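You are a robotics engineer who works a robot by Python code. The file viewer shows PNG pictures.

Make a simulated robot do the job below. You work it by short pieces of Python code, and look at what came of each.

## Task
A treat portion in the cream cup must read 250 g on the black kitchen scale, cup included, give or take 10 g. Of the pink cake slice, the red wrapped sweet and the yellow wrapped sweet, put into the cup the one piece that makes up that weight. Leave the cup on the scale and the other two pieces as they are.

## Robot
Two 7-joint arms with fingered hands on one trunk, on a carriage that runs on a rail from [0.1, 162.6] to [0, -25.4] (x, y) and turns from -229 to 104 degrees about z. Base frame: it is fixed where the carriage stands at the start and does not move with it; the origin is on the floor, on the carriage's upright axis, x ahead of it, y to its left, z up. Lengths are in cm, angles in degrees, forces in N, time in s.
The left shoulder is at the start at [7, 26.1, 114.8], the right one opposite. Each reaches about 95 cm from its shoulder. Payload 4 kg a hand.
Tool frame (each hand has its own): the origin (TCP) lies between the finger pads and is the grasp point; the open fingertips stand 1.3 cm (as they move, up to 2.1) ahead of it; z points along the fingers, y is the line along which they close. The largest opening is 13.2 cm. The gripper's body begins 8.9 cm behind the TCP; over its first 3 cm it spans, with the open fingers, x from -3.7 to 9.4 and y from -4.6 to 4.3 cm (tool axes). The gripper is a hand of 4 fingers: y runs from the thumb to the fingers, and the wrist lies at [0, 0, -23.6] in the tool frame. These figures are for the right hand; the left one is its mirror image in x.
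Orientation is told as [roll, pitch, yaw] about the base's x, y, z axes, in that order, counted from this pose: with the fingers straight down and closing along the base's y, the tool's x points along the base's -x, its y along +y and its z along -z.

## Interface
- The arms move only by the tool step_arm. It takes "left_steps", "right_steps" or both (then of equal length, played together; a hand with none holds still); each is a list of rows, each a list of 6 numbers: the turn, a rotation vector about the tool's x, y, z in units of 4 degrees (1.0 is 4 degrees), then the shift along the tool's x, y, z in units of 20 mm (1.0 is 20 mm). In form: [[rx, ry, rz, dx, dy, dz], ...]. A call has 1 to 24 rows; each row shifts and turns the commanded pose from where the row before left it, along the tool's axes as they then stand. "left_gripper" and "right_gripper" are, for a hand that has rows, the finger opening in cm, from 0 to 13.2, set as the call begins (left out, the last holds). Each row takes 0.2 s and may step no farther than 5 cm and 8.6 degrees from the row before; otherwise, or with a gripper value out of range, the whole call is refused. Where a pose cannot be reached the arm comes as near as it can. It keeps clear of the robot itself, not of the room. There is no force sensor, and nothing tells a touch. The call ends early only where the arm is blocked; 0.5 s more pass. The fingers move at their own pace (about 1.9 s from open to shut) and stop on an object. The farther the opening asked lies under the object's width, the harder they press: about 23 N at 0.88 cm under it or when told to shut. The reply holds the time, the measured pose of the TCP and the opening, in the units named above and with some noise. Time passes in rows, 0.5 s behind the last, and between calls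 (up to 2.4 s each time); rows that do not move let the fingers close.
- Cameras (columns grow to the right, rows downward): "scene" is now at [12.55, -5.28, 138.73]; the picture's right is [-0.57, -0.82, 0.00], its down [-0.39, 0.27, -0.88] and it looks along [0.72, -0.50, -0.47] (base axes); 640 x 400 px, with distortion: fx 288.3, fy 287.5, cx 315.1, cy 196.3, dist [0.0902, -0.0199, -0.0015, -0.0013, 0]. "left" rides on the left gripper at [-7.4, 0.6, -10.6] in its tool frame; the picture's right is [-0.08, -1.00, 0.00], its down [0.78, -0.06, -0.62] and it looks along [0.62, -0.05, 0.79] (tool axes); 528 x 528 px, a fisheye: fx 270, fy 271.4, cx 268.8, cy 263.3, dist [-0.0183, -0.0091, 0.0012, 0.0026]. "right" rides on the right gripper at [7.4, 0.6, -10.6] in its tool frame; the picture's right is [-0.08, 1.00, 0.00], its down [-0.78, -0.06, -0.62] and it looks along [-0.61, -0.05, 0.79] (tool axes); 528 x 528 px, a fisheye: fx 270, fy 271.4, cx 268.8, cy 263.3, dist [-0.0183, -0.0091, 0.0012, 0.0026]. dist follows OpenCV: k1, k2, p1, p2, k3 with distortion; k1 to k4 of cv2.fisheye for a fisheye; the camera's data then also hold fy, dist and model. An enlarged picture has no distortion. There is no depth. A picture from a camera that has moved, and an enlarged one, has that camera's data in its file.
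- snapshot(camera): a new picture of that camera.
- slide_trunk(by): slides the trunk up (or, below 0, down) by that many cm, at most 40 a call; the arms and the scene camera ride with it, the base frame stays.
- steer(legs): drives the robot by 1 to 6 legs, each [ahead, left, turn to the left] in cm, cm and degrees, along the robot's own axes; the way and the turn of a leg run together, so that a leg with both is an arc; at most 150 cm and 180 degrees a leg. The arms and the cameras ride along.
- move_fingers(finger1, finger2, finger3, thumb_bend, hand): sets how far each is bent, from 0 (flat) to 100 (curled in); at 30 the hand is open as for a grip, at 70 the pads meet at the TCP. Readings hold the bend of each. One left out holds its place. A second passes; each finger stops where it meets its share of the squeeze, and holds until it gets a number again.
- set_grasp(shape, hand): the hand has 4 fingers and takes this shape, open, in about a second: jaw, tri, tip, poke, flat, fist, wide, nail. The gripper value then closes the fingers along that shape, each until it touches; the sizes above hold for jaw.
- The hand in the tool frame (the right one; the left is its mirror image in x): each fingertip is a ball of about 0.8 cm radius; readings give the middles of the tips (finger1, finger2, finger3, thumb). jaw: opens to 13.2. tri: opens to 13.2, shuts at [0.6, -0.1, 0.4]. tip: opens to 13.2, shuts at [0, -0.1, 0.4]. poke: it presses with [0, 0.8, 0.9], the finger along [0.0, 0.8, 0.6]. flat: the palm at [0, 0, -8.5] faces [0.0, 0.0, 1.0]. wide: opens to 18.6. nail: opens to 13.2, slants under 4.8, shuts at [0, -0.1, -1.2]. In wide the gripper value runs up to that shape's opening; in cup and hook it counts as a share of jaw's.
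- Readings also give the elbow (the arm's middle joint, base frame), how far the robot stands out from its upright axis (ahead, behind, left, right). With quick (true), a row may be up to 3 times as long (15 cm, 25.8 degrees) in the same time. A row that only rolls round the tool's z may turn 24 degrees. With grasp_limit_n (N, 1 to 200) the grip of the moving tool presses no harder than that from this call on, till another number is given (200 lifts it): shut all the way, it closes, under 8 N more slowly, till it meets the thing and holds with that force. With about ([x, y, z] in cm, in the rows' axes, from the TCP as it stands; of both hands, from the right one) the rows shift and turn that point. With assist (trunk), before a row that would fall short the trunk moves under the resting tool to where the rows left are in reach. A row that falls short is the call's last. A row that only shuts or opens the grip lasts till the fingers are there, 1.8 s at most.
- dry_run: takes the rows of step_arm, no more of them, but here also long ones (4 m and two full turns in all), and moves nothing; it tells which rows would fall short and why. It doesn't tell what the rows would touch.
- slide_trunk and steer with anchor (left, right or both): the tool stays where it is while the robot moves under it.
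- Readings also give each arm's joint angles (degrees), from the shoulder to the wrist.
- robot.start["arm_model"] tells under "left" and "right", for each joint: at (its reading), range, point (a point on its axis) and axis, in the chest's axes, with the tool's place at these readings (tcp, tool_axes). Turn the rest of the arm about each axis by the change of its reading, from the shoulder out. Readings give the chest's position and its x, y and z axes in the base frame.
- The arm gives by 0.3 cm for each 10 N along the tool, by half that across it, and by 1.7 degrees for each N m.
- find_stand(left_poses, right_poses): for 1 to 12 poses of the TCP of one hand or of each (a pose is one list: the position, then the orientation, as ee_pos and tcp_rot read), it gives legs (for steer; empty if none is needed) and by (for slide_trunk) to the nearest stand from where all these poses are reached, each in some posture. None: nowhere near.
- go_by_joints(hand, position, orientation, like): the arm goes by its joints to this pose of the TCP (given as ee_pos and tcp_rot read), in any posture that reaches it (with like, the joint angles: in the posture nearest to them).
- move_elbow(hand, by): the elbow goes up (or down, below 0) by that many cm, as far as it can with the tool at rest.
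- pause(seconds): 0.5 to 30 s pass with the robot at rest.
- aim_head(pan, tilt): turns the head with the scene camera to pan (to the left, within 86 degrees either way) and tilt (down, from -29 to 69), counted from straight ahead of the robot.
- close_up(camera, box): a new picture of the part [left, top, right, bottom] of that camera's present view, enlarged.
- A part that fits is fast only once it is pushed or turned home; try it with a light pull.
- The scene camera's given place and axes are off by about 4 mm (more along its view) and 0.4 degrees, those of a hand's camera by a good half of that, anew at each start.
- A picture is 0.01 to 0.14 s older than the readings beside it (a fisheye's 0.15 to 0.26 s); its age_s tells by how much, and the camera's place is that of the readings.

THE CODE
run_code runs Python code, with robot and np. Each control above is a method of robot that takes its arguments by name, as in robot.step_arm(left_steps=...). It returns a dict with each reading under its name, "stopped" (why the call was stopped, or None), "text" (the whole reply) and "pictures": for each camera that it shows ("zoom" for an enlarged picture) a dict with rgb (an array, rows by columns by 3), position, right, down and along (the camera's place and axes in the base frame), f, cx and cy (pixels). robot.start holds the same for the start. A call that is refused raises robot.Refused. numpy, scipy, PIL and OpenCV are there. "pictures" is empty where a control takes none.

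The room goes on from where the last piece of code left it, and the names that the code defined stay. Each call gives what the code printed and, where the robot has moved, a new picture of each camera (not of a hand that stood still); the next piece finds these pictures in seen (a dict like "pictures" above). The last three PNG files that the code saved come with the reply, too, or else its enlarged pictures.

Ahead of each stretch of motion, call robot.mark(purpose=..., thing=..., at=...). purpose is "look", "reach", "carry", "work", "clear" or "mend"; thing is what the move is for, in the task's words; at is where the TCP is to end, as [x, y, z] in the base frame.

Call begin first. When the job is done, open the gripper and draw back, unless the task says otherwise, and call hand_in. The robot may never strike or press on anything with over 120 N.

Request:
begin()

```text
The code runs in /workdir/runs/start0.
time: 0.0
left_ee_pos: [47.91, -6.79, 122.72]
left_tcp_rot: [0.0, 0.0, 0.2]
left_gripper_width: 13.19
left_shape: jaw
left_bend: [30.0, 30.0, 30.0, 30.0]
left_fingertips: [[-2.35, 7.42, 0.54], [0.05, 7.4, 0.41], [2.29, 7.4, 0.51], [0.05, -7.61, 0.39]]
left_joint angles: [121.6, -0.2, -85.5, 59.8, -63.6, 108.7, -24.2]
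left_elbow: [38.79, 22.87, 134.6]
right_ee_pos: [41.21, -50.45, 121.72]
right_tcp_rot: [0.0, 0.0, 0.0]
right_gripper_width: 13.18
right_shape: jaw
right_bend: [30.0, 30.0, 30.0, 30.0]
right_fingertips: [[2.32, 7.43, 0.47], [0.02, 7.38, 0.48], [-2.32, 7.52, 0.48], [-0.01, -7.47, 0.47]]
right_joint angles: [2.0, 126.6, 8.5, 86.5, -53.4, 100.9, 92.3]
right_elbow: [9.04, -55.89, 137.54]
trunk travel left (down, up): [-62.5, 31.5]
robot x, y, heading: [-0.15, -0.35, 0.0]
stands out: [58.9, 21.9, 183.6, 64.4]
chest position: [0.05, 0.03, 114.81]
chest axes: [[1.0, 0.0, 0.0], [0.0, 1.0, 0.0], [0.0, 0.0, 1.0]]
head pan, tilt: [-35.0, 28.3]
at 0 s; pictures: scene, right, left
```

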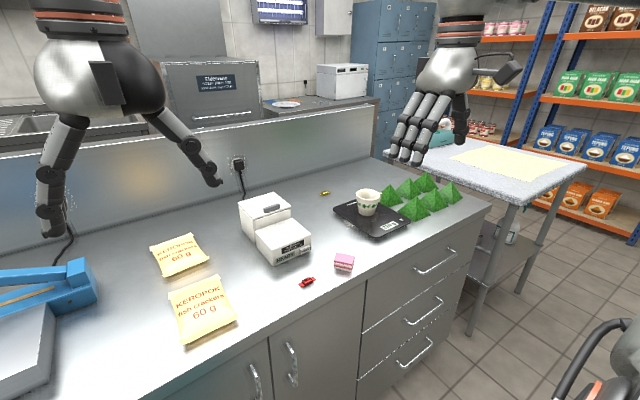

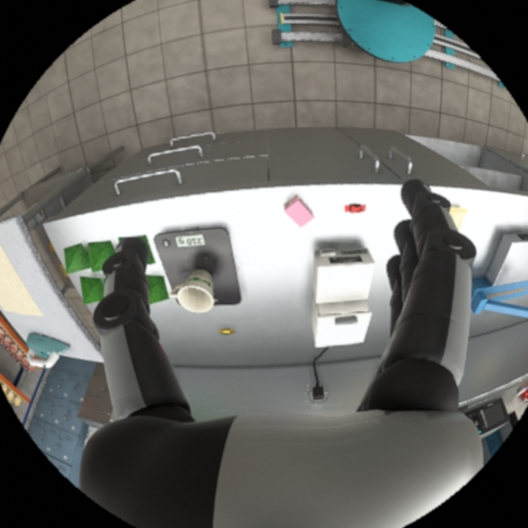

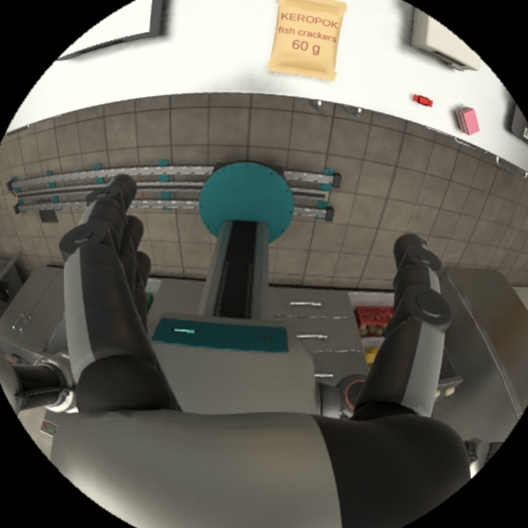

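```python
from PIL import Image
print(robot.start.keys())
for k,v in robot.start['pictures'].items():
    print(k,{a:b for a,b in v.items() if a!='rgb'})
z1=robot.close_up(camera='scene',box=[325,175,425,245])
z2=robot.close_up(camera='right',box=[145,215,255,325])
z3=robot.close_up(camera='scene',box=[280,230,380,300])
for i,z in enumerate([z1,z2,z3]):
    print({a:b for a,b in z['pictures']['zoom'].items() if a!='rgb'}, z['pictures']['zoom']['rgb'].shape)
print(z1['text'])
```

```text
dict_keys(['stopped', 'text', 'time', 'left_ee_pos', 'left_tcp_rot', 'left_gripper_width', 'left_shape', 'left_bend', 'left_fingertips', 'left_joint angles', 'left_elbow', 'right_ee_pos', 'right_tcp_rot', 'right_gripper_width', 'right_shape', 'right_bend', 'right_fingertips', 'right_joint angles', 'right_elbow', 'trunk travel left (down, up)', 'robot x, y, heading', 'stands out', 'chest position', 'chest axes', 'head pan, tilt', 'pictures', 'arm_model'])
scene {'position': array([ 12.55,  -5.28, 138.73]), 'right': array([-0.5732, -0.8194,  0.    ]), 'down': array([-0.3882,  0.2715, -0.8807]), 'along': array([ 0.7216, -0.5048, -0.4737]), 'f': 288.3, 'cx': 315.1, 'cy': 196.3, 'fy': 287.5, 'dist': array([ 0.0902, -0.0199, -0.0015, -0.0013,  0.    ]), 'model': 'radial', 'age_s': 0.018}
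right {'position': array([ 34.06, -49.89, 132.57]), 'right': array([0.0762, 0.997 , 0.0017]), 'down': array([ 0.7851, -0.061 ,  0.6163]), 'along': array([ 0.6147, -0.0456, -0.7875]), 'f': 270.0, 'cx': 268.8, 'cy': 263.3, 'fy': 271.4, 'dist': array([-0.0183, -0.0091,  0.0012,  0.0026]), 'model': 'fisheye', 'age_s': 0.157}
left {'position': array([ 55.45,  -6.  , 133.51]), 'right': array([ 8.020e-02, -9.968e-01,  4.000e-04]), 'down': array([-0.7841, -0.0629,  0.6174]), 'along': array([-0.6154, -0.0498, -0.7867]), 'f': 270.0, 'cx': 268.8, 'cy': 263.3, 'fy': 271.4, 'dist': array([-0.0183, -0.0091,  0.0012,  0.0026]), 'model': 'fisheye', 'age_s': 0.224}
{'position': array([ 12.55,  -5.28, 138.73]), 'right': array([-0.5732, -0.8194,  0.    ]), 'down': array([-0.3882,  0.2715, -0.8807]), 'along': array([ 0.7216, -0.5048, -0.4737]), 'f': 1633.4, 'cx': -16.1, 'cy': 120.7, 'age_s': 0.018} (397, 640, 3)
{'position': array([ 34.06, -49.89, 132.57]), 'right': array([0.0762, 0.997 , 0.0017]), 'down': array([ 0.7851, -0.061 ,  0.6163]), 'along': array([ 0.6147, -0.0456, -0.7875]), 'f': 1159.2, 'cx': 587.1, 'cy': 231.0, 'age_s': 0.157} (528, 528, 3)
{'position': array([ 12.55,  -5.28, 138.73]), 'right': array([-0.5732, -0.8194,  0.    ]), 'down': array([-0.3882,  0.2715, -0.8807]), 'along': array([ 0.7216, -0.5048, -0.4737]), 'f': 1650.5, 'cx': 235.3, 'cy': -192.7, 'age_s': 0.018} (397, 640, 3)
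5.67 times; it has an f, cx and cy of its own
at 0 s; pictures: 002_zoom.png, 003_zoom.png, 004_zoom.png
```

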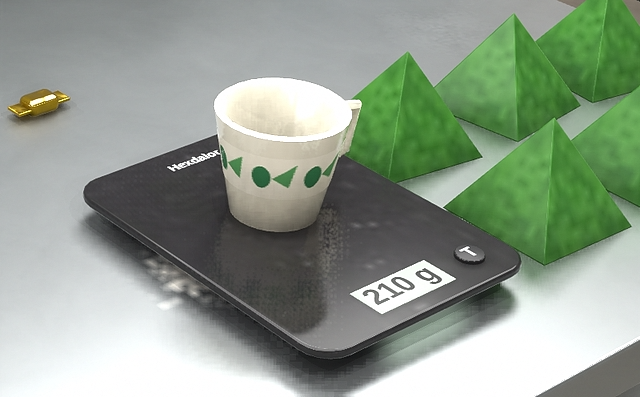

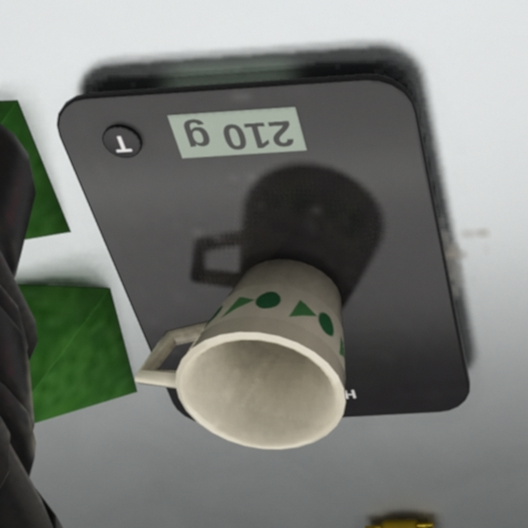

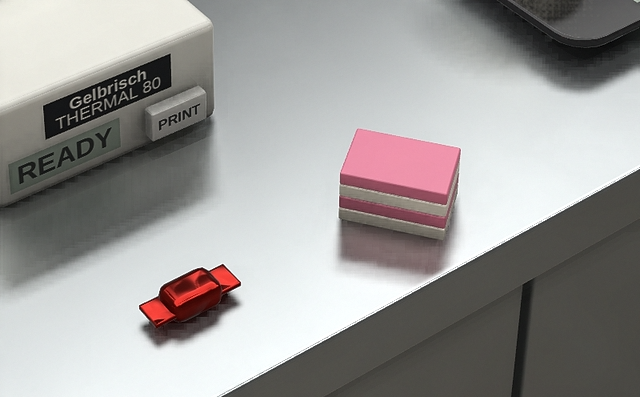

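```python
import cv2
def zoom(cam,box,name=None):
    z=robot.close_up(camera=cam,box=box)['pictures']['zoom']
    return z
zs_cake=zoom('scene',[318,243,372,277])
zr_cake=zoom('right',[269,181,329,241])
zl_cake=zoom('left',[439,90,499,150])
for z in (zs_cake,zr_cake,zl_cake):
    print({a:b for a,b in z.items() if a!='rgb'}, z['rgb'].shape)
```

```text
{'position': array([ 12.55,  -5.28, 138.73]), 'right': array([-0.5732, -0.8194,  0.    ]), 'down': array([-0.3882,  0.2715, -0.8807]), 'along': array([ 0.7216, -0.5048, -0.4737]), 'f': 3383.0, 'cx': -29.4, 'cy': -547.4, 'age_s': 0.018} (397, 640, 3)
{'position': array([ 34.06, -49.89, 132.57]), 'right': array([0.0762, 0.997 , 0.0017]), 'down': array([ 0.7851, -0.061 ,  0.6163]), 'along': array([ 0.6147, -0.0456, -0.7875]), 'f': 1969.7, 'cx': 31.8, 'cy': 659.1, 'age_s': 0.157} (528, 528, 3)
{'position': array([ 55.45,  -6.  , 133.51]), 'right': array([ 8.020e-02, -9.968e-01,  4.000e-04]), 'down': array([-0.7841, -0.0629,  0.6174]), 'along': array([-0.6154, -0.0498, -0.7867]), 'f': 701.6, 'cx': -563.1, 'cy': 858.8, 'age_s': 0.224} (528, 528, 3)
at 0 s; pictures: 005_zoom.png, 006_zoom.png, 007_zoom.png
```

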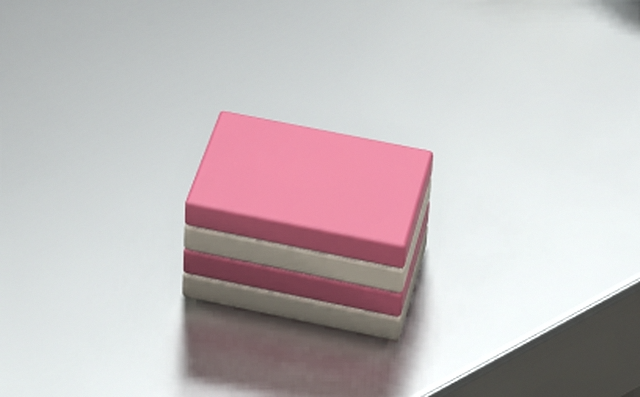

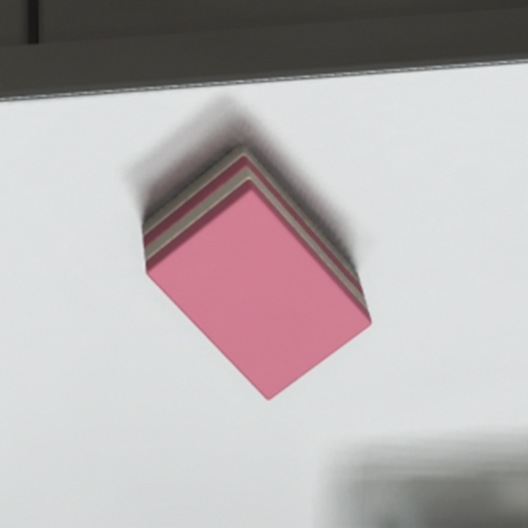

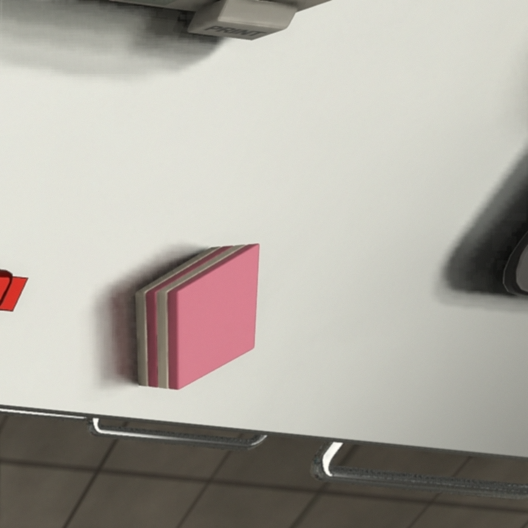

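```python
def ray(p,uv):
    u,v=uv
    if p.get('model')=='fisheye':
        K=np.array([[p['f'],0,p['cx']],[0,p['fy'],p['cy']],[0,0,1.]])
        x,y=cv2.fisheye.undistortPoints(np.array([[[u,v]]],float),K,np.array(p['dist'],float))[0,0]
    elif p.get('model')=='radial':
        K=np.array([[p['f'],0,p['cx']],[0,p['fy'],p['cy']],[0,0,1.]])
        x,y=cv2.undistortPoints(np.array([[[u,v]]],float),K,np.array(p['dist'],float))[0,0]
    else:
        x=(u-p['cx'])/p['f']; y=(v-p['cy'])/p['f']
    d=x*np.array(p['right'])+y*np.array(p['down'])+np.array(p['along'])
    return np.array(p['position'],float), d/np.linalg.norm(d)
def tri(*obs):
    A=np.zeros((3,3));b=np.zeros(3);R=[]
    for p,uv in obs:
        o,d=ray(p,uv);M=np.eye(3)-np.outer(d,d);A+=M;b+=M@o;R.append((o,M))
    X=np.linalg.solve(A,b)
    return X,[round(float(np.linalg.norm(M@(X-o))),2) for o,M in R]
def onz(p,uv,z):
    o,d=ray(p,uv);return o+d*(z-o[2])/d[2]
def proj(p,X):
    X=np.array(X,float)-p['position'];c=np.array([X@p['right'],X@p['down'],X@p['along']])
    if p.get('model')=='fisheye':
        K=np.array([[p['f'],0,p['cx']],[0,p['fy'],p['cy']],[0,0,1.]])
        return cv2.fisheye.distortPoints(np.array([[c[:2]/c[2]]]),K,np.array(p['dist'],float))[0,0]
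    if p.get('model')=='radial':
        K=np.array([[p['f'],0,p['cx']],[0,p['fy'],p['cy']],[0,0,1.]])
        return cv2.projectPoints(c[None],np.zeros(3),np.zeros(3),K,np.array(p['dist'],float))[0][0,0]
    return np.array([p['cx']+p['f']*c[0]/c[2],p['cy']+p['f']*c[1]/c[2]])
np.set_printoptions(precision=2,suppress=True)
# top corners
cs={'A':((221,111),(268,401),(260,243)),'B':((433,151),(146,271),(255,348)),'C':((407,249),(252,189),(178,389)),'D':((186,204),(372,322),(177,290))}
P={}
for k,(a,b,c) in cs.items():
    X,r=tri((zs_cake,a),(zr_cake,b),(zl_cake,c));P[k]=X;print(k,X,r, tri((zs_cake,a),(zr_cake,b)), tri((zl_cake,c),(zr_cake,b)))
for a,b in ['AB','BC','CD','DA']:
    d=P[b]-P[a];print(a,b,np.linalg.norm(d),np.degrees(np.arctan2(d[1],d[0])))
print('bottom C',tri((zs_cake,(399,339)),(zr_cake,(243,146)),(zl_cake,(139,385))))
print('bottom D',tri((zs_cake,(184,296)),(zr_cake,(355,270)),(zl_cake,(136,293))))
zs_cup=zoom('scene',[343,183,397,219])
zr_cup=zoom('right',[166,260,226,320])
zr_y=zoom('right',[205,309,249,353])
```

```text
A [ 60.91 -45.92  87.64] [0.44, 0.29, 0.35] (array([ 60.58, -45.77,  87.81]), [0.3, 0.3]) (array([ 61.01, -45.75,  87.99]), [0.19, 0.19])
B [ 56.95 -48.99  87.65] [0.43, 0.3, 0.38] (array([ 56.59, -48.8 ,  87.87]), [0.29, 0.29]) (array([ 57.07, -48.79,  87.99]), [0.22, 0.22])
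C [ 54.92 -46.34  87.57] [0.49, 0.34, 0.38] (array([ 54.58, -46.17,  87.79]), [0.35, 0.35]) (array([ 55.07, -46.13,  87.96]), [0.2, 0.2])
D [ 58.88 -43.27  87.54] [0.43, 0.29, 0.36] (array([ 58.52, -43.12,  87.76]), [0.29, 0.29]) (array([ 58.99, -43.1 ,  87.87]), [0.21, 0.21])
A B 5.010904765059997 -142.301503687388
B C 3.337867423719667 127.48842146157016
C D 5.011274523121334 37.78774158024069
D A 3.3462173735127503 -52.51589860317284
bottom C (array([ 54.93, -46.32,  84.92]), [0.49, 0.34, 0.35])
bottom D (array([ 58.81, -43.33,  84.82]), [0.39, 0.27, 0.38])
at 0 s; pictures: 008_zoom.png, 009_zoom.png, 010_zoom.png
```

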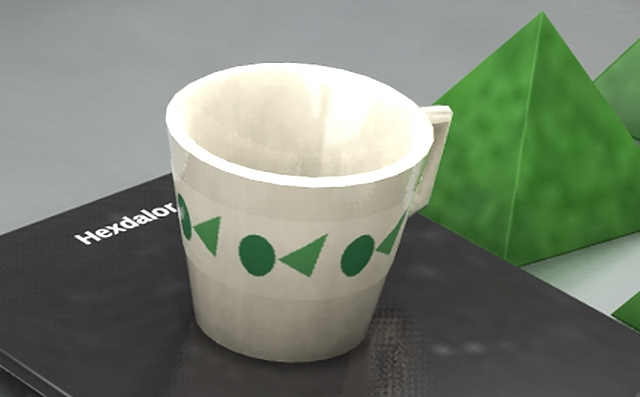

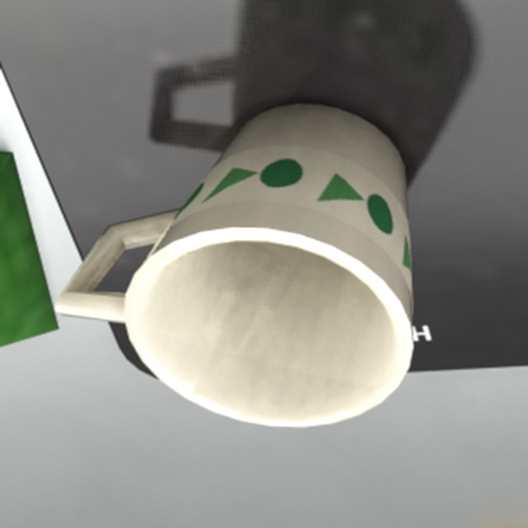

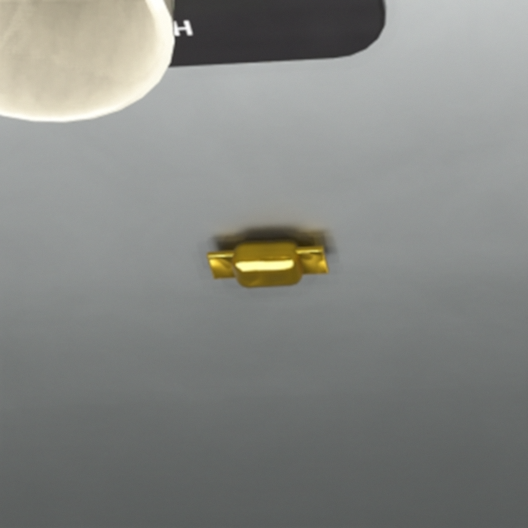

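```python
from scipy.optimize import least_squares
s_out=[(166,117),(180,90),(215,70),(270,62),(330,66),(385,82),(420,106),(434,135),(420,164),(380,182),(320,187),(260,182),(205,163),(176,139)]
r_out=[(125,310),(135,272),(165,243),(215,228),(265,229),(320,242),(370,268),(402,302),(413,340),(400,381),(360,414),(300,427),(240,420),(185,395),(143,357)]
s_in=[(186,115),(205,85),(270,70),(330,75),(390,94),(416,130),(385,168),(320,177),(250,169),(200,143)]
r_in=[(139,312),(160,263),(215,241),(265,241),(320,255),(375,291),(396,340),(360,398),(300,414),(240,407),(180,375)]
def fit(obs,x0):
    def f(x):
        out=[]
        for p,pts in obs:
            for uv in pts:
                X=onz(p,uv,x[2]);out.append(np.hypot(X[0]-x[0],X[1]-x[1])-x[3])
        return out
    r=least_squares(f,x0);return r.x,np.std(r.fun)
print(fit([(zs_cup,s_out),(zr_cup,r_out)],[68,-65,95,4]))
print(fit([(zs_cup,s_in),(zr_cup,r_in)],[68,-65,95,4]))
for z in (93,94,95):
    for p,pts in [(zs_cup,s_out),(zr_cup,r_out)]:
        Q=np.array([onz(p,uv,z) for uv in pts])
        r=least_squares(lambda x:np.hypot(Q[:,0]-x[0],Q[:,1]-x[1])-x[2],[68,-65,4]);print(z,r.x,np.std(r.fun))
s_f=[(196,322),(215,345),(250,358),(290,362),(330,357),(360,343)]
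r_f=[(240,130),(265,110),(305,103),(350,112),(385,136),(403,165)]
print(fit([(zs_cup,s_f),(zr_cup,r_f)],[68,-65,87,3]))
print('handle',tri((zs_cup,(452,108)),(zr_cup,(56,306))))
S=robot.start['pictures']
print('yellow',tri((z1['pictures']['zoom'],(40,102)),(zr_y,(267,264))))
print('red',tri((z3['pictures']['zoom'],(190,291)),(S['right'],(355,208)),(S['left'],(423,100))))
print(robot.start['arm_model'])
Image.fromarray(S['scene']['rgb']).resize((1280,800),Image.LANCZOS).save('s.png')
Image.fromarray(S['right']['rgb']).resize((1056,1056),Image.LANCZOS).save('r.png')
```

```text
(array([ 72.7 , -68.55,  93.65,   4.03]), np.float64(0.2757750133737842))
(array([ 72.69, -68.58,  93.66,   3.51]), np.float64(0.2515653510400809))
93 [ 73.19 -69.59   4.14] 0.04847092742766661
93 [ 73.7  -68.73   4.06] 0.04173206641447428
94 [ 71.87 -68.19   4.05] 0.047410990243593014
94 [ 72.7  -68.26   3.96] 0.040677427384537446
95 [ 70.54 -66.78   3.96] 0.04635105305952087
95 [ 71.69 -67.78   3.86] 0.03962278835460466
(array([-48414.87,  32936.35,     86.04,  58653.75]), np.float64(0.8015879508093556))
handle (array([ 71.89, -74.57,  92.87]), [0.36, 0.36])
yellow (array([ 93.28, -66.32,  86.14]), [0.34, 0.34])
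red (array([ 58.34, -34.58,  85.37]), [0.28, 0.25, 0.33])
{'left': {'at': [121.63, -0.16, -85.46, 59.79, -63.64, 108.7, -24.2], 'range': [[-66.0, 170.0], [-23.0, 147.0], [-147.0, 147.0], [2.0, 144.0], [-164.0, 164.0], [-115.0, 115.0], [-172.0, 172.0]], 'point': [[7.0, 18.79, 0.0], [7.0, 26.1, 0.0], [16.52, 26.07, 5.86], [38.59, 22.87, 19.75], [45.09, 15.31, 24.45], [47.97, -6.74, 31.66], [47.96, -6.75, 26.16]], 'axis': [[0.0, -1.0, 0.0], [-0.5244, 0.0, 0.8515], [-0.8515, 0.0028, -0.5244], [0.5226, -0.0791, -0.8489], [-0.3905, 0.8629, -0.3208], [0.9111, 0.4121, -0.0006], [0.0004, 0.0005, 1.0]], 'slides': [False, False, False, False, False, False, False], 'tcp': [47.96, -6.75, 8.03], 'tool_axes': [[-1.0, -0.0025, 0.0004], [-0.0025, 1.0, -0.0005], [-0.0004, -0.0005, -1.0]]}, 'right': {'at': [2.0, 126.56, 8.48, 86.54, -53.39, 100.86, 92.26], 'range': [[-66.0, 170.0], [-23.0, 147.0], [-147.0, 147.0], [2.0, 144.0], [-164.0, 164.0], [-115.0, 115.0], [-172.0, 172.0]], 'point': [[7.0, -18.8, 0.0], [7.0, -26.11, 0.0], [6.77, -35.08, 6.65], [9.31, -55.76, 22.66], [19.43, -57.87, 26.49], [41.22, -50.52, 30.73], [41.22, -50.52, 25.23]], 'axis': [[0.0, -1.0, 0.0], [-0.9994, 0.0, -0.035], [-0.0208, -0.8032, 0.5953], [-0.1752, 0.5892, 0.7888], [0.9813, 0.0392, 0.1886], [-0.0401, 0.9992, 0.0007], [0.0001, 0.0007, -1.0]], 'slides': [False, False, False, False, False, False, False], 'tcp': [41.22, -50.5, 7.09], 'tool_axes': [[-1.0, -0.0006, -0.0002], [-0.0006, 1.0, 0.0007], [0.0001, 0.0007, -1.0]]}}
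at 0 s; pictures: s.png, r.png
```

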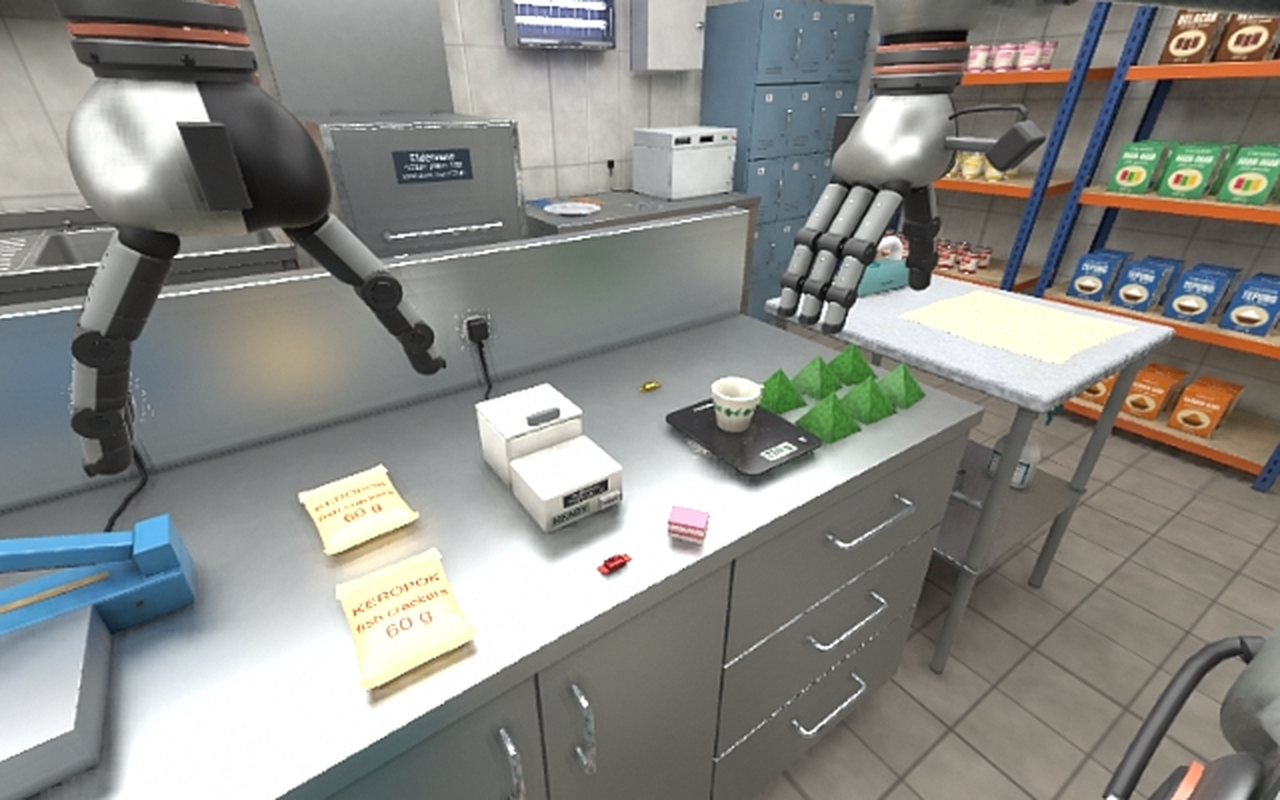

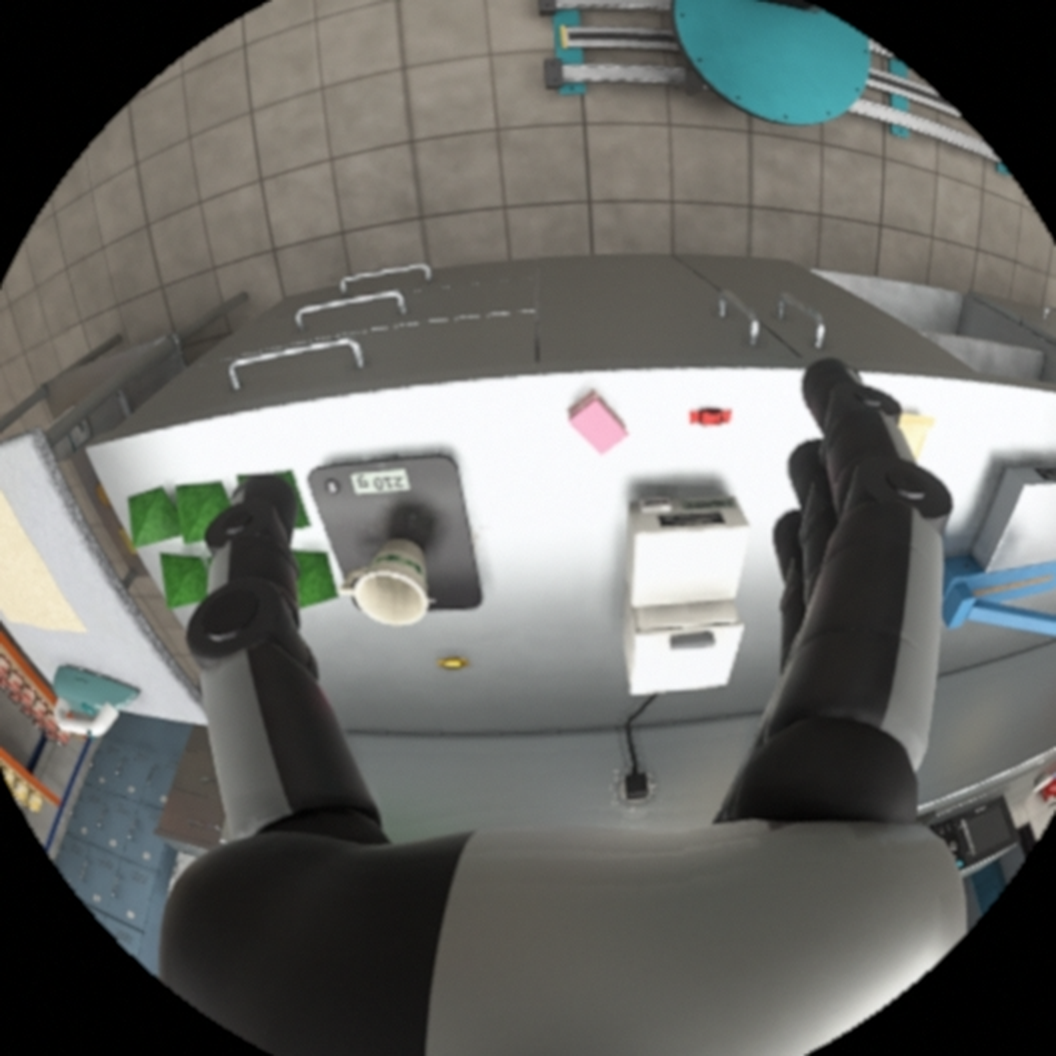

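```python
Z1=z1['pictures']['zoom'];Z2=z2['pictures']['zoom'];Z3=z3['pictures']['zoom']
for a,b in [((350,293),(306,150)),((433,261),(181,158)),((456,280),(167,115)),((372,314),(296,107)),((469,252),(123,143))]:
    print('display',tri((Z1,a),(Z2,b)))
for z in (86.5,87,87.5):
    for p,pts in [(zs_cup,s_f),(zr_cup,r_f)]:
        Q=np.array([onz(p,uv,z) for uv in pts])
        r=least_squares(lambda x:np.hypot(Q[:,0]-x[0],Q[:,1]-x[1])-x[2],[72,-68,3]);print(z,r.x,np.std(r.fun))
zs_p=zoom('scene',[228,180,338,275])
zr_p=zoom('right',[285,235,405,355])
zs_g=zoom('scene',[370,160,478,228])
```

```text
display (array([ 63.28, -65.43,  87.13]), [0.35, 0.35])
display (array([ 62.75, -71.28,  87.52]), [0.59, 0.59])
display (array([ 60.93, -71.47,  86.97]), [0.39, 0.39])
display (array([ 61.43, -65.52,  86.58]), [0.17, 0.17])
display (array([ 62.  , -73.74,  87.45]), [0.38, 0.38])
86.5 [ 72.65 -68.93   2.73] 0.053284655759460085
86.5 [ 73.28 -68.57   2.67] 0.01253274360109041
87 [ 72.08 -68.32   2.7 ] 0.052774559495262115
87 [ 72.85 -68.37   2.64] 0.012396725111822044
87.5 [ 71.5  -67.71   2.68] 0.05226446323104417
87.5 [ 72.43 -68.16   2.61] 0.012260706622560345
at 0 s; pictures: 011_zoom.png, 012_zoom.png, 013_zoom.png
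```

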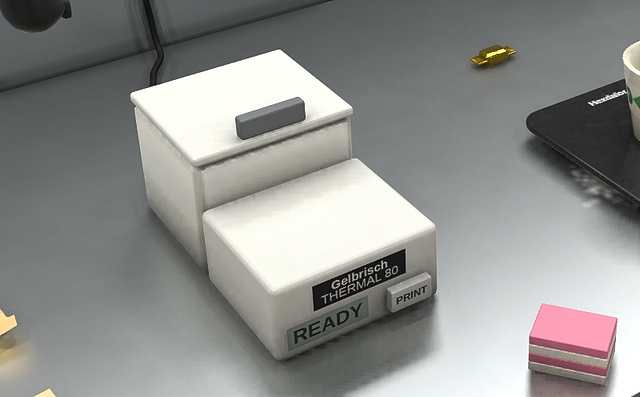

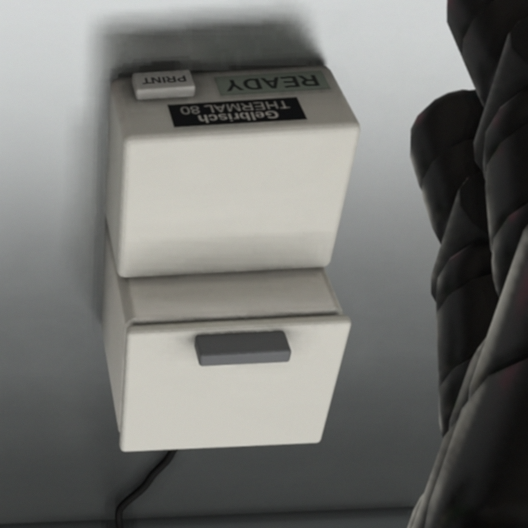

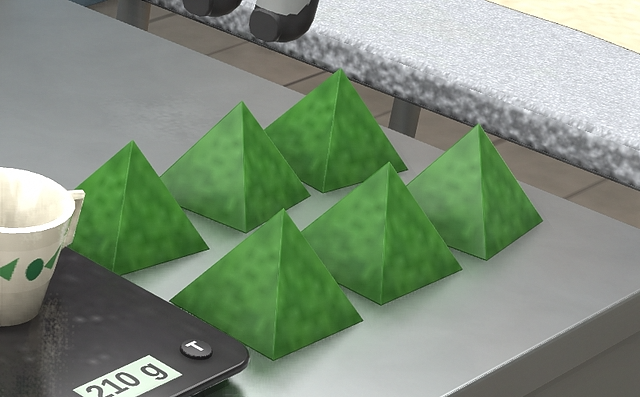

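```python
from scipy.spatial.transform import Rotation as Rot, Slerp
print('printer front right top',tri((zs_p,(435,226)),(zr_p,(125,139))))
print('printer front left top',tri((zs_p,(275,292)),(zr_p,(359,124))))
print('printer lid right',tri((zs_p,(353,109)),(zr_p,(128,324))))
print('print button',tri((zs_p,(431,277)),(zr_p,(136,90))))
for a,b in [((283,208),(275,360)),((133,141),(118,273))]:
    print('pyr base corner',onz(zs_g,b,85),'tip at 92',onz(zs_g,a,92),'tip at 91',onz(zs_g,a,91))
R0=np.diag([-1.,1,-1])
def Rrpy(rpy): return Rot.from_euler('xyz',rpy,degrees=True).as_matrix()@R0
def rpyR(R): return Rot.from_matrix(R@R0.T).as_euler('xyz',degrees=True)
def rows_path(poses):
    out=[]
    for (p0,Ra),(p1,Rb) in zip(poses[:-1],poses[1:]):
        rv=Rot.from_matrix(Ra.T@Rb).as_rotvec(degrees=True)
        out.append([float(v) for v in list(rv/4)+list(Ra.T@(np.array(p1)-np.array(p0))/2)])
    return out
def line(p0,Ra,p1,Rb,n,ease=False):
    sl=Slerp([0,1],Rot.from_matrix([Ra,Rb]));ts=np.linspace(0,1,n+1)
    if ease: ts=0.5*ts+0.5*(3*ts**2-2*ts**3)
    return [(np.array(p0)*(1-t)+np.array(p1)*t,sl(min(1,t)).as_matrix()) for t in ts]
cur=(np.array(robot.start['right_ee_pos']),Rrpy(robot.start['right_tcp_rot']))
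print(Rrpy([0,25,37.7])[:,2],Rrpy([0,-55,-20])[:,2])
for al,be,yw in [(25,55,0),(25,55,-25),(30,55,0),(35,50,0),(20,60,0)]:
    Rg=Rrpy([0,al,37.7]);g=np.array([59.1,-45.2,87.0]);pre=g-8*Rg[:,2]
    Rc=Rrpy([0,-be,yw]);c=np.array([72.8,-68.4,95.0])
    ps=line(*cur,pre,Rg,5)+line(pre,Rg,g,Rg,2)[1:]+line(g,Rg,g+[0,0,12],Rg,2)[1:]+line(g+[0,0,12],Rg,c+[0,0,7],Rc,8)[1:]+line(c+[0,0,7],Rc,c,Rc,2)[1:]
    r=robot.dry_run(right_steps=rows_path(ps))
    print(al,be,yw,r['text'])
```

```text
printer front right top (array([ 68.15, -42.58,  90.78]), [0.19, 0.19])
printer front left top (array([ 68.04, -30.42,  90.83]), [0.2, 0.2])
printer lid right (array([ 78.41, -42.58,  94.88]), [0.01, 0.01])
print button (array([ 67.28, -41.57,  87.54]), [0.27, 0.27])
pyr base corner [ 60.3 -79.6  85. ] tip at 92 [ 64.28 -83.63  92.  ] tip at 91 [ 65.39 -85.3   91.  ]
pyr base corner [ 72.41 -79.66  85.  ] tip at 92 [ 75.55 -83.26  92.  ] tip at 91 [ 76.89 -84.93  91.  ]
[-0.33 -0.26 -0.91] [ 0.77 -0.28 -0.57]
25 55 0 right hand would fall short: row 5, 6, 7 (row 5: joint 1, 2 at its end (1 is at the shoulder); short by 1.1 cm and 1.0 degrees; another posture of the arm reaches the last pose; with assist the robot looks for a place from which the rows are in reach)
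right fingertips at the last pose, as now bent (base frame): [[71.9, -61.0, 92.9], [73.2, -61.0, 94.8], [74.5, -61.0, 96.7], [73.2, -75.9, 94.9]]
25 55 -25 right hand would fall short: row 5, 6, 7 (row 5: joint 1, 2 at its end (1 is at the shoulder); short by 1.1 cm and 1.0 degrees; another posture of the arm reaches the last pose; with assist the robot looks for a place from which the rows are in reach)
right fingertips at the last pose, as now bent (base frame): [[75.1, -61.3, 93.0], [76.3, -61.9, 94.9], [77.5, -62.4, 96.7], [69.9, -75.4, 94.9]]
30 55 0 right hand would fall short: row 5, 6, 7, 8 (row 5: joint 1, 2 at its end (1 is at the shoulder); short by 3.3 cm and 4.0 degrees; another posture of the arm reaches the last pose; with assist the robot looks for a place from which the rows are in reach)
right fingertips at the last pose, as now bent (base frame): [[71.9, -61.0, 93.0], [73.2, -61.0, 94.9], [74.6, -61.0, 96.7], [73.2, -75.9, 94.9]]
35 50 0 right hand would fall short: row 5, 6, 7, 8, 9 (row 5: joint 1, 2 at its end (1 is at the shoulder); short by 5.5 cm and 8.0 degrees; another posture of the arm reaches the last pose; with assist the robot looks for a place from which the rows are in reach)
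right fingertips at the last pose, as now bent (base frame): [[71.7, -61.0, 93.0], [73.2, -61.0, 94.8], [74.7, -61.0, 96.6], [73.1, -75.9, 94.9]]
20 60 0 every row is in reach
right fingertips at the last pose, as now bent (base frame): [[72.1, -61.0, 92.9], [73.3, -61.0, 94.9], [74.4, -61.0, 96.9], [73.2, -75.9, 95.0]]
at 0 s; pictures: scene
```

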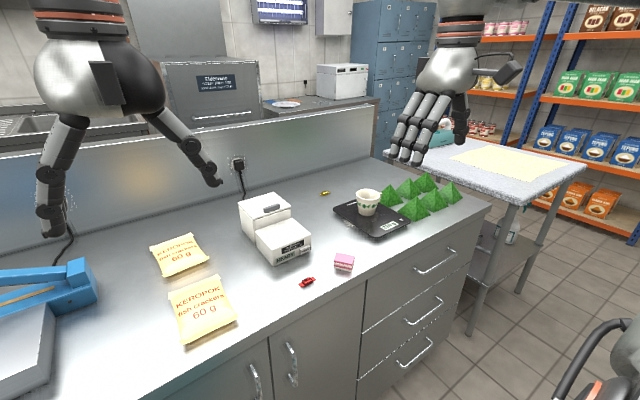

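```python
def pose(r): return np.array(r['right_ee_pos'],float),Rrpy(r['right_tcp_rot'])
def show(r):
    for k in ['stopped','time','right_ee_pos','right_tcp_rot','right_gripper_width','right_shape','right_bend','right_fingertips','right_joint angles','right_elbow','chest position']:
        print(k,r.get(k))
def chk(rows):
    a=np.array(rows);print(len(a),'max turn',np.linalg.norm(a[:,:3],axis=1).max()*4,'max shift',np.linalg.norm(a[:,3:],axis=1).max()*2)
def bez(ctrl,Ra,Rb,n,rot=(0,1),e=0.5):
    from math import comb
    ctrl=np.array(ctrl,float);m=len(ctrl)-1
    tt=np.linspace(0,1,400)
    C=sum(comb(m,i)*((1-tt)**(m-i)*tt**i)[:,None]*ctrl[i] for i in range(m+1))
    s=np.r_[0,np.cumsum(np.linalg.norm(np.diff(C,axis=0),axis=1))];s/=s[-1]
    sl=Slerp([0,1],Rot.from_matrix([Ra,Rb]));out=[]
    for t in np.linspace(0,1,n+1):
        u=(1-e)*t+e*(3*t*t-2*t**3)
        p=np.array([np.interp(u,s,C[:,k]) for k in range(3)])
        w=np.clip((t-rot[0])/(rot[1]-rot[0]),0,1);w=(1-e)*w+e*(3*w*w-2*w**3)
        out.append((p,sl(float(np.clip(w,0,1))).as_matrix()))
    return out
cake_c=np.array([57.95,-46.0,86.35]);yaw=37.7
ax=np.array([np.cos(np.radians(yaw)),np.sin(np.radians(yaw)),0])
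Rg=Rrpy([0,20,yaw])
tipg=cake_c+1.4*ax+[0,0,0.25]
g=tipg-1.0*Rg[:,2]
pre=g+[0,0,6.5]
print(g,pre)
ps=bez([cur[0],pre+[-2,0,14],pre],cur[1],Rg,12)
rows=rows_path(ps);chk(rows)
d=robot.dry_run(right_steps=rows);print(d['text'])
if 'every row' in d['text']:
    robot.mark(purpose='reach',thing='pink cake slice',at=[round(float(v),1) for v in g])
    r=robot.set_grasp(shape='tip',hand='right');show(r)
    r=robot.step_arm(right_steps=rows,right_gripper=6.5);show(r)
    cmd=ps[-1]
```

```text
[ 59.33 -44.93  87.54] [ 59.33 -44.93  94.04]
12 max turn 4.40306647724069 max shift 3.557712237658983
every row is in reach
right fingertips at the last pose, as now bent (base frame): [[53.0, -40.5, 94.5], [54.7, -39.2, 93.7], [56.4, -37.9, 92.9], [63.8, -51.0, 93.8]]
stopped None
time 0.9
right_ee_pos [41.21, -50.45, 121.72]
right_tcp_rot [0.0, 0.0, 0.0]
right_gripper_width 13.19
right_shape tip
right_bend [2.0, 30.0, 2.0, 25.0]
right_fingertips [[2.26, 10.07, -1.11], [0.02, 7.38, 0.48], [-2.3, 10.15, -1.04], [0.0, -7.59, 0.34]]
right_joint angles [2.0, 126.6, 8.5, 86.5, -53.4, 100.9, 92.3]
right_elbow [9.04, -55.89, 137.54]
chest position [0.05, 0.03, 114.81]
stopped None
time 3.8
right_ee_pos [59.15, -44.73, 94.12]
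right_tcp_rot [0.2, 20.1, 37.8]
right_gripper_width 6.51
right_shape tip
right_bend [0.0, 50.0, 0.0, 50.0]
right_fingertips [[2.32, 10.34, -1.33], [0.03, 4.07, 0.52], [-2.28, 10.33, -1.33], [-0.01, -4.18, 0.29]]
right_joint angles [-58.5, 145.6, 24.0, 64.4, -53.4, 83.0, 58.9]
right_elbow [35.01, -46.2, 129.06]
chest position [0.07, 0.01, 114.84]
at 4 s; pictures: scene, right
```

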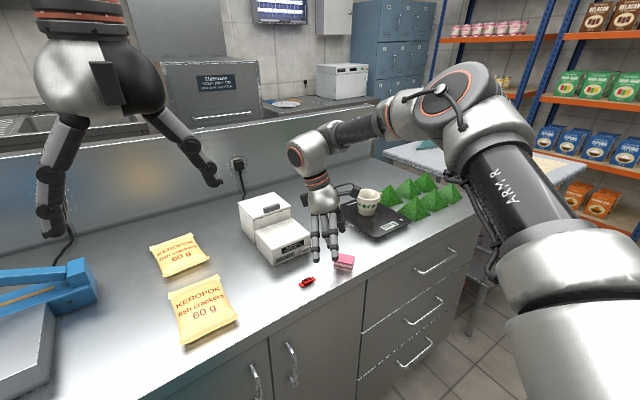

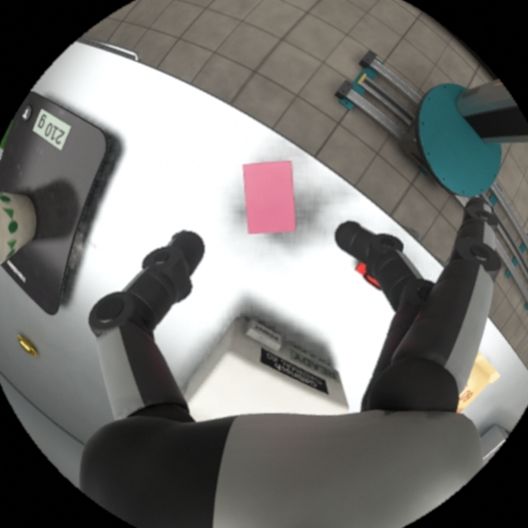

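```python
zr2=zoom('right',[220,148,320,248])
print({a:b for a,b in zr2.items() if a!='rgb'})
im=zr2['rgb'].astype(int)
m=((im[...,0]-im[...,1])>45).astype(np.uint8)
cn=max(cv2.findContours(m,cv2.RETR_EXTERNAL,cv2.CHAIN_APPROX_NONE)[0],key=cv2.contourArea)
q=cv2.approxPolyDP(cn,8,True)[:,0];print(q)
for z in (87.5,87.7,87.9):
    Q=np.array([onz(zr2,uv,z)[:2] for uv in cn[:,0]],np.float32)
    print(z,cv2.minAreaRect(Q))
for uv in q:
    X=onz(zr2,uv,87.7);k=min(P,key=lambda k:np.linalg.norm(P[k]-X))
    print(k,X,tri((zr2,uv),(zr_cake,cs[k][1])),tri((zr2,uv),(zr_cake,cs[k][1]),(zl_cake,cs[k][2])))
rr=robot.snapshot(camera='right');show(rr)
```

```text
{'position': array([ 56.43, -46.34, 106.68]), 'right': array([-0.55,  0.83, -0.02]), 'down': array([0.79, 0.53, 0.31]), 'along': array([ 0.27,  0.16, -0.95]), 'f': 1306.0, 'cx': 257.4, 'cy': 601.7, 'age_s': 0.156}
[[370  82]
 [126 104]
 [162 460]
 [389 442]]
87.5 ((57.80826950073242, -45.83266067504883), (5.072673797607422, 3.4436497688293457), 37.93145751953125)
87.7 ((57.793888092041016, -45.837955474853516), (5.019780158996582, 3.407740354537964), 37.9315185546875)
87.9 ((57.77952575683594, -45.84325408935547), (4.966884136199951, 3.371833562850952), 37.93148422241211)
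C [ 54.81 -46.06  87.7 ] (array([ 54.84, -46.06,  88.02]), [0.01, 0.01]) (array([ 54.98, -46.09,  88.06]), [0.13, 0.14, 0.27])
B [ 56.87 -48.67  87.7 ] (array([ 56.88, -48.67,  87.9 ]), [0.03, 0.03]) (array([ 56.98, -48.71,  88.09]), [0.14, 0.17, 0.29])
A [ 60.77 -45.63  87.7 ] (array([ 60.64, -45.68,  88.27]), [0.03, 0.03]) (array([ 60.88, -45.69,  88.06]), [0.2, 0.09, 0.29])
D [ 58.69 -43.    87.7 ] (array([ 58.64, -43.07,  88.11]), [0.0, 0.0]) (array([ 58.86, -43.07,  87.96]), [0.2, 0.12, 0.31])
stopped None
time None
right_ee_pos None
right_tcp_rot None
right_gripper_width None
right_shape None
right_bend None
right_fingertips None
right_joint angles None
right_elbow None
chest position None
at 4 s; pictures: 024_zoom.png
```

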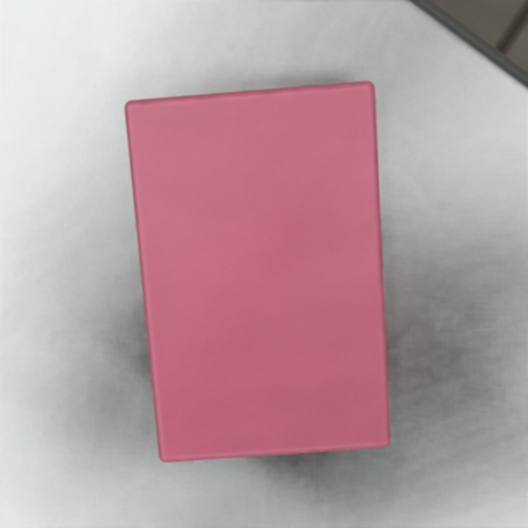

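```python
d=robot.dry_run(right_steps=[[0,0,0,0,0,0]]);print(d['text']);print(d.keys())
T=np.array(r['right_fingertips'])
print('cmd',cmd[0]+T@cmd[1].T)
pm=pose(r);print('meas',pm[0]+T@pm[1].T)
cake_c=np.array([57.8,-45.85,86.5]);yaw=37.9
ax=np.array([np.cos(np.radians(yaw)),np.sin(np.radians(yaw)),0])
Rg=Rrpy([0,20,yaw])
tipg=cake_c+1.4*ax+[0,0,0.1]
g=tipg-Rg@np.array([0,-0.05,0.45]);print(g)
ps=line(*cmd,g,Rg,5,ease=True);rows=rows_path(ps);chk(rows)
print(robot.dry_run(right_steps=rows)['text'])
```

```text
every row is in reach
right fingertips at the last pose, as now bent (base frame): [[51.7, -37.9, 96.2], [56.7, -41.8, 93.7], [55.1, -35.2, 94.6], [61.8, -48.3, 93.9]]
dict_keys(['stopped', 'text', 'every row is in reach', 'right fingertips at the last pose, as now bent (base frame)', 'pictures'])
cmd [[ 51.64 -37.81  96.08]
 [ 56.68 -41.84  93.56]
 [ 55.07 -35.17  94.51]
 [ 61.81 -48.3   93.76]]
meas [[ 51.46 -37.61  96.2 ]
 [ 56.49 -41.64  93.66]
 [ 54.88 -34.97  94.62]
 [ 61.64 -48.09  93.83]]
[ 59.   -44.86  87.02]
5 max turn 0.04959999999999454 max shift 1.742240471033293
every row is in reach
right fingertips at the last pose, as now bent (base frame): [[51.3, -37.8, 89.2], [56.4, -41.7, 86.7], [54.7, -35.1, 87.6], [61.5, -48.2, 86.9]]
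at 4 s; pictures: scene
```

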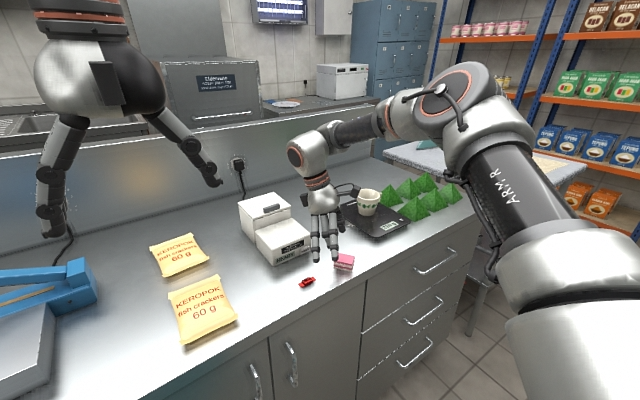

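```python
cmd=(cmd[0]+[0,0,0.1],cmd[1])
ps=line(*cmd,g,Rg,5,ease=True);rows=rows_path(ps)
r=robot.step_arm(right_steps=rows,right_gripper=5.4);show(r);cmd=ps[-1]
zz=zoom('right',[180,170,360,350])
zz2=zoom('scene',[295,235,375,295])
```

```text
stopped None
time 5.3
right_ee_pos [58.93, -44.88, 87.11]
right_tcp_rot [0.2, 20.1, 37.8]
right_gripper_width 5.36
right_shape tip
right_bend [4.0, 54.0, 4.0, 54.0]
right_fingertips [[2.25, 9.91, -0.88], [-0.1, 3.45, 0.47], [-2.33, 9.87, -0.83], [0.01, -3.63, 0.44]]
right_joint angles [-65.4, 145.2, 24.6, 64.3, -54.7, 76.7, 60.6]
right_elbow [36.93, -46.24, 125.26]
chest position [0.06, 0.03, 114.86]
at 5 s; pictures: scene, right, 030_zoom.png, 031_zoom.png
```

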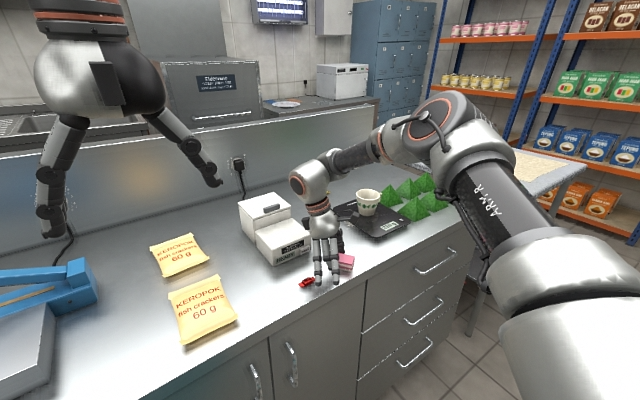

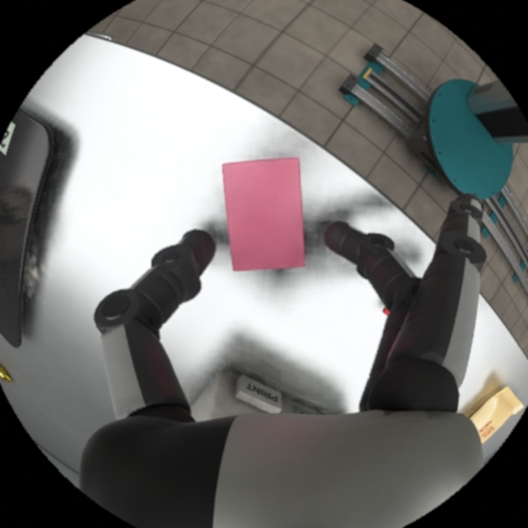

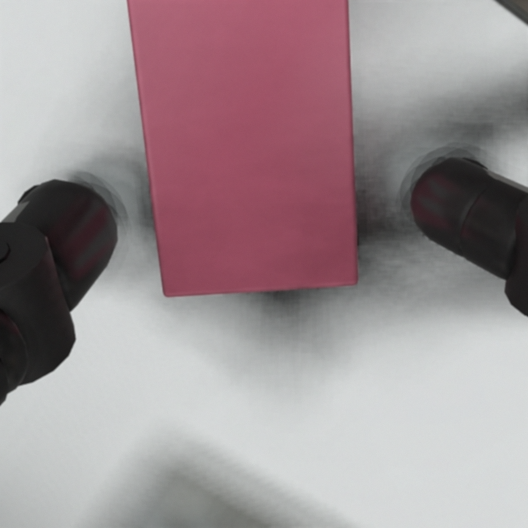

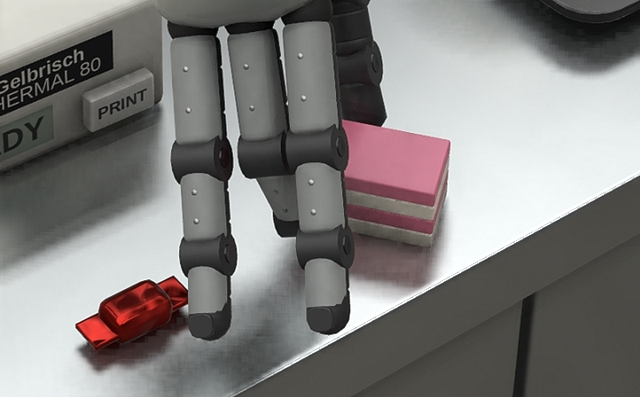

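```python
r=robot.step_arm(right_steps=[[0,0,0,0,0,0]],right_gripper=0,grasp_limit_n=6);show(r)
zz=zoom('right',[170,130,360,320])
```

```text
stopped None
time 6.8
right_ee_pos [58.93, -44.9, 87.13]
right_tcp_rot [0.2, 19.9, 37.7]
right_gripper_width 2.99
right_shape tip
right_bend [5.0, 61.0, 5.0, 61.0]
right_fingertips [[2.28, 9.88, -0.79], [-0.12, 2.2, 0.46], [-2.26, 9.81, -0.86], [0.0, -2.53, 0.4]]
right_joint angles [-65.3, 145.2, 24.6, 64.4, -54.7, 76.7, 60.6]
right_elbow [36.93, -46.24, 125.26]
chest position [0.05, 0.03, 114.85]
at 7 s; pictures: scene, right, 034_zoom.png
```

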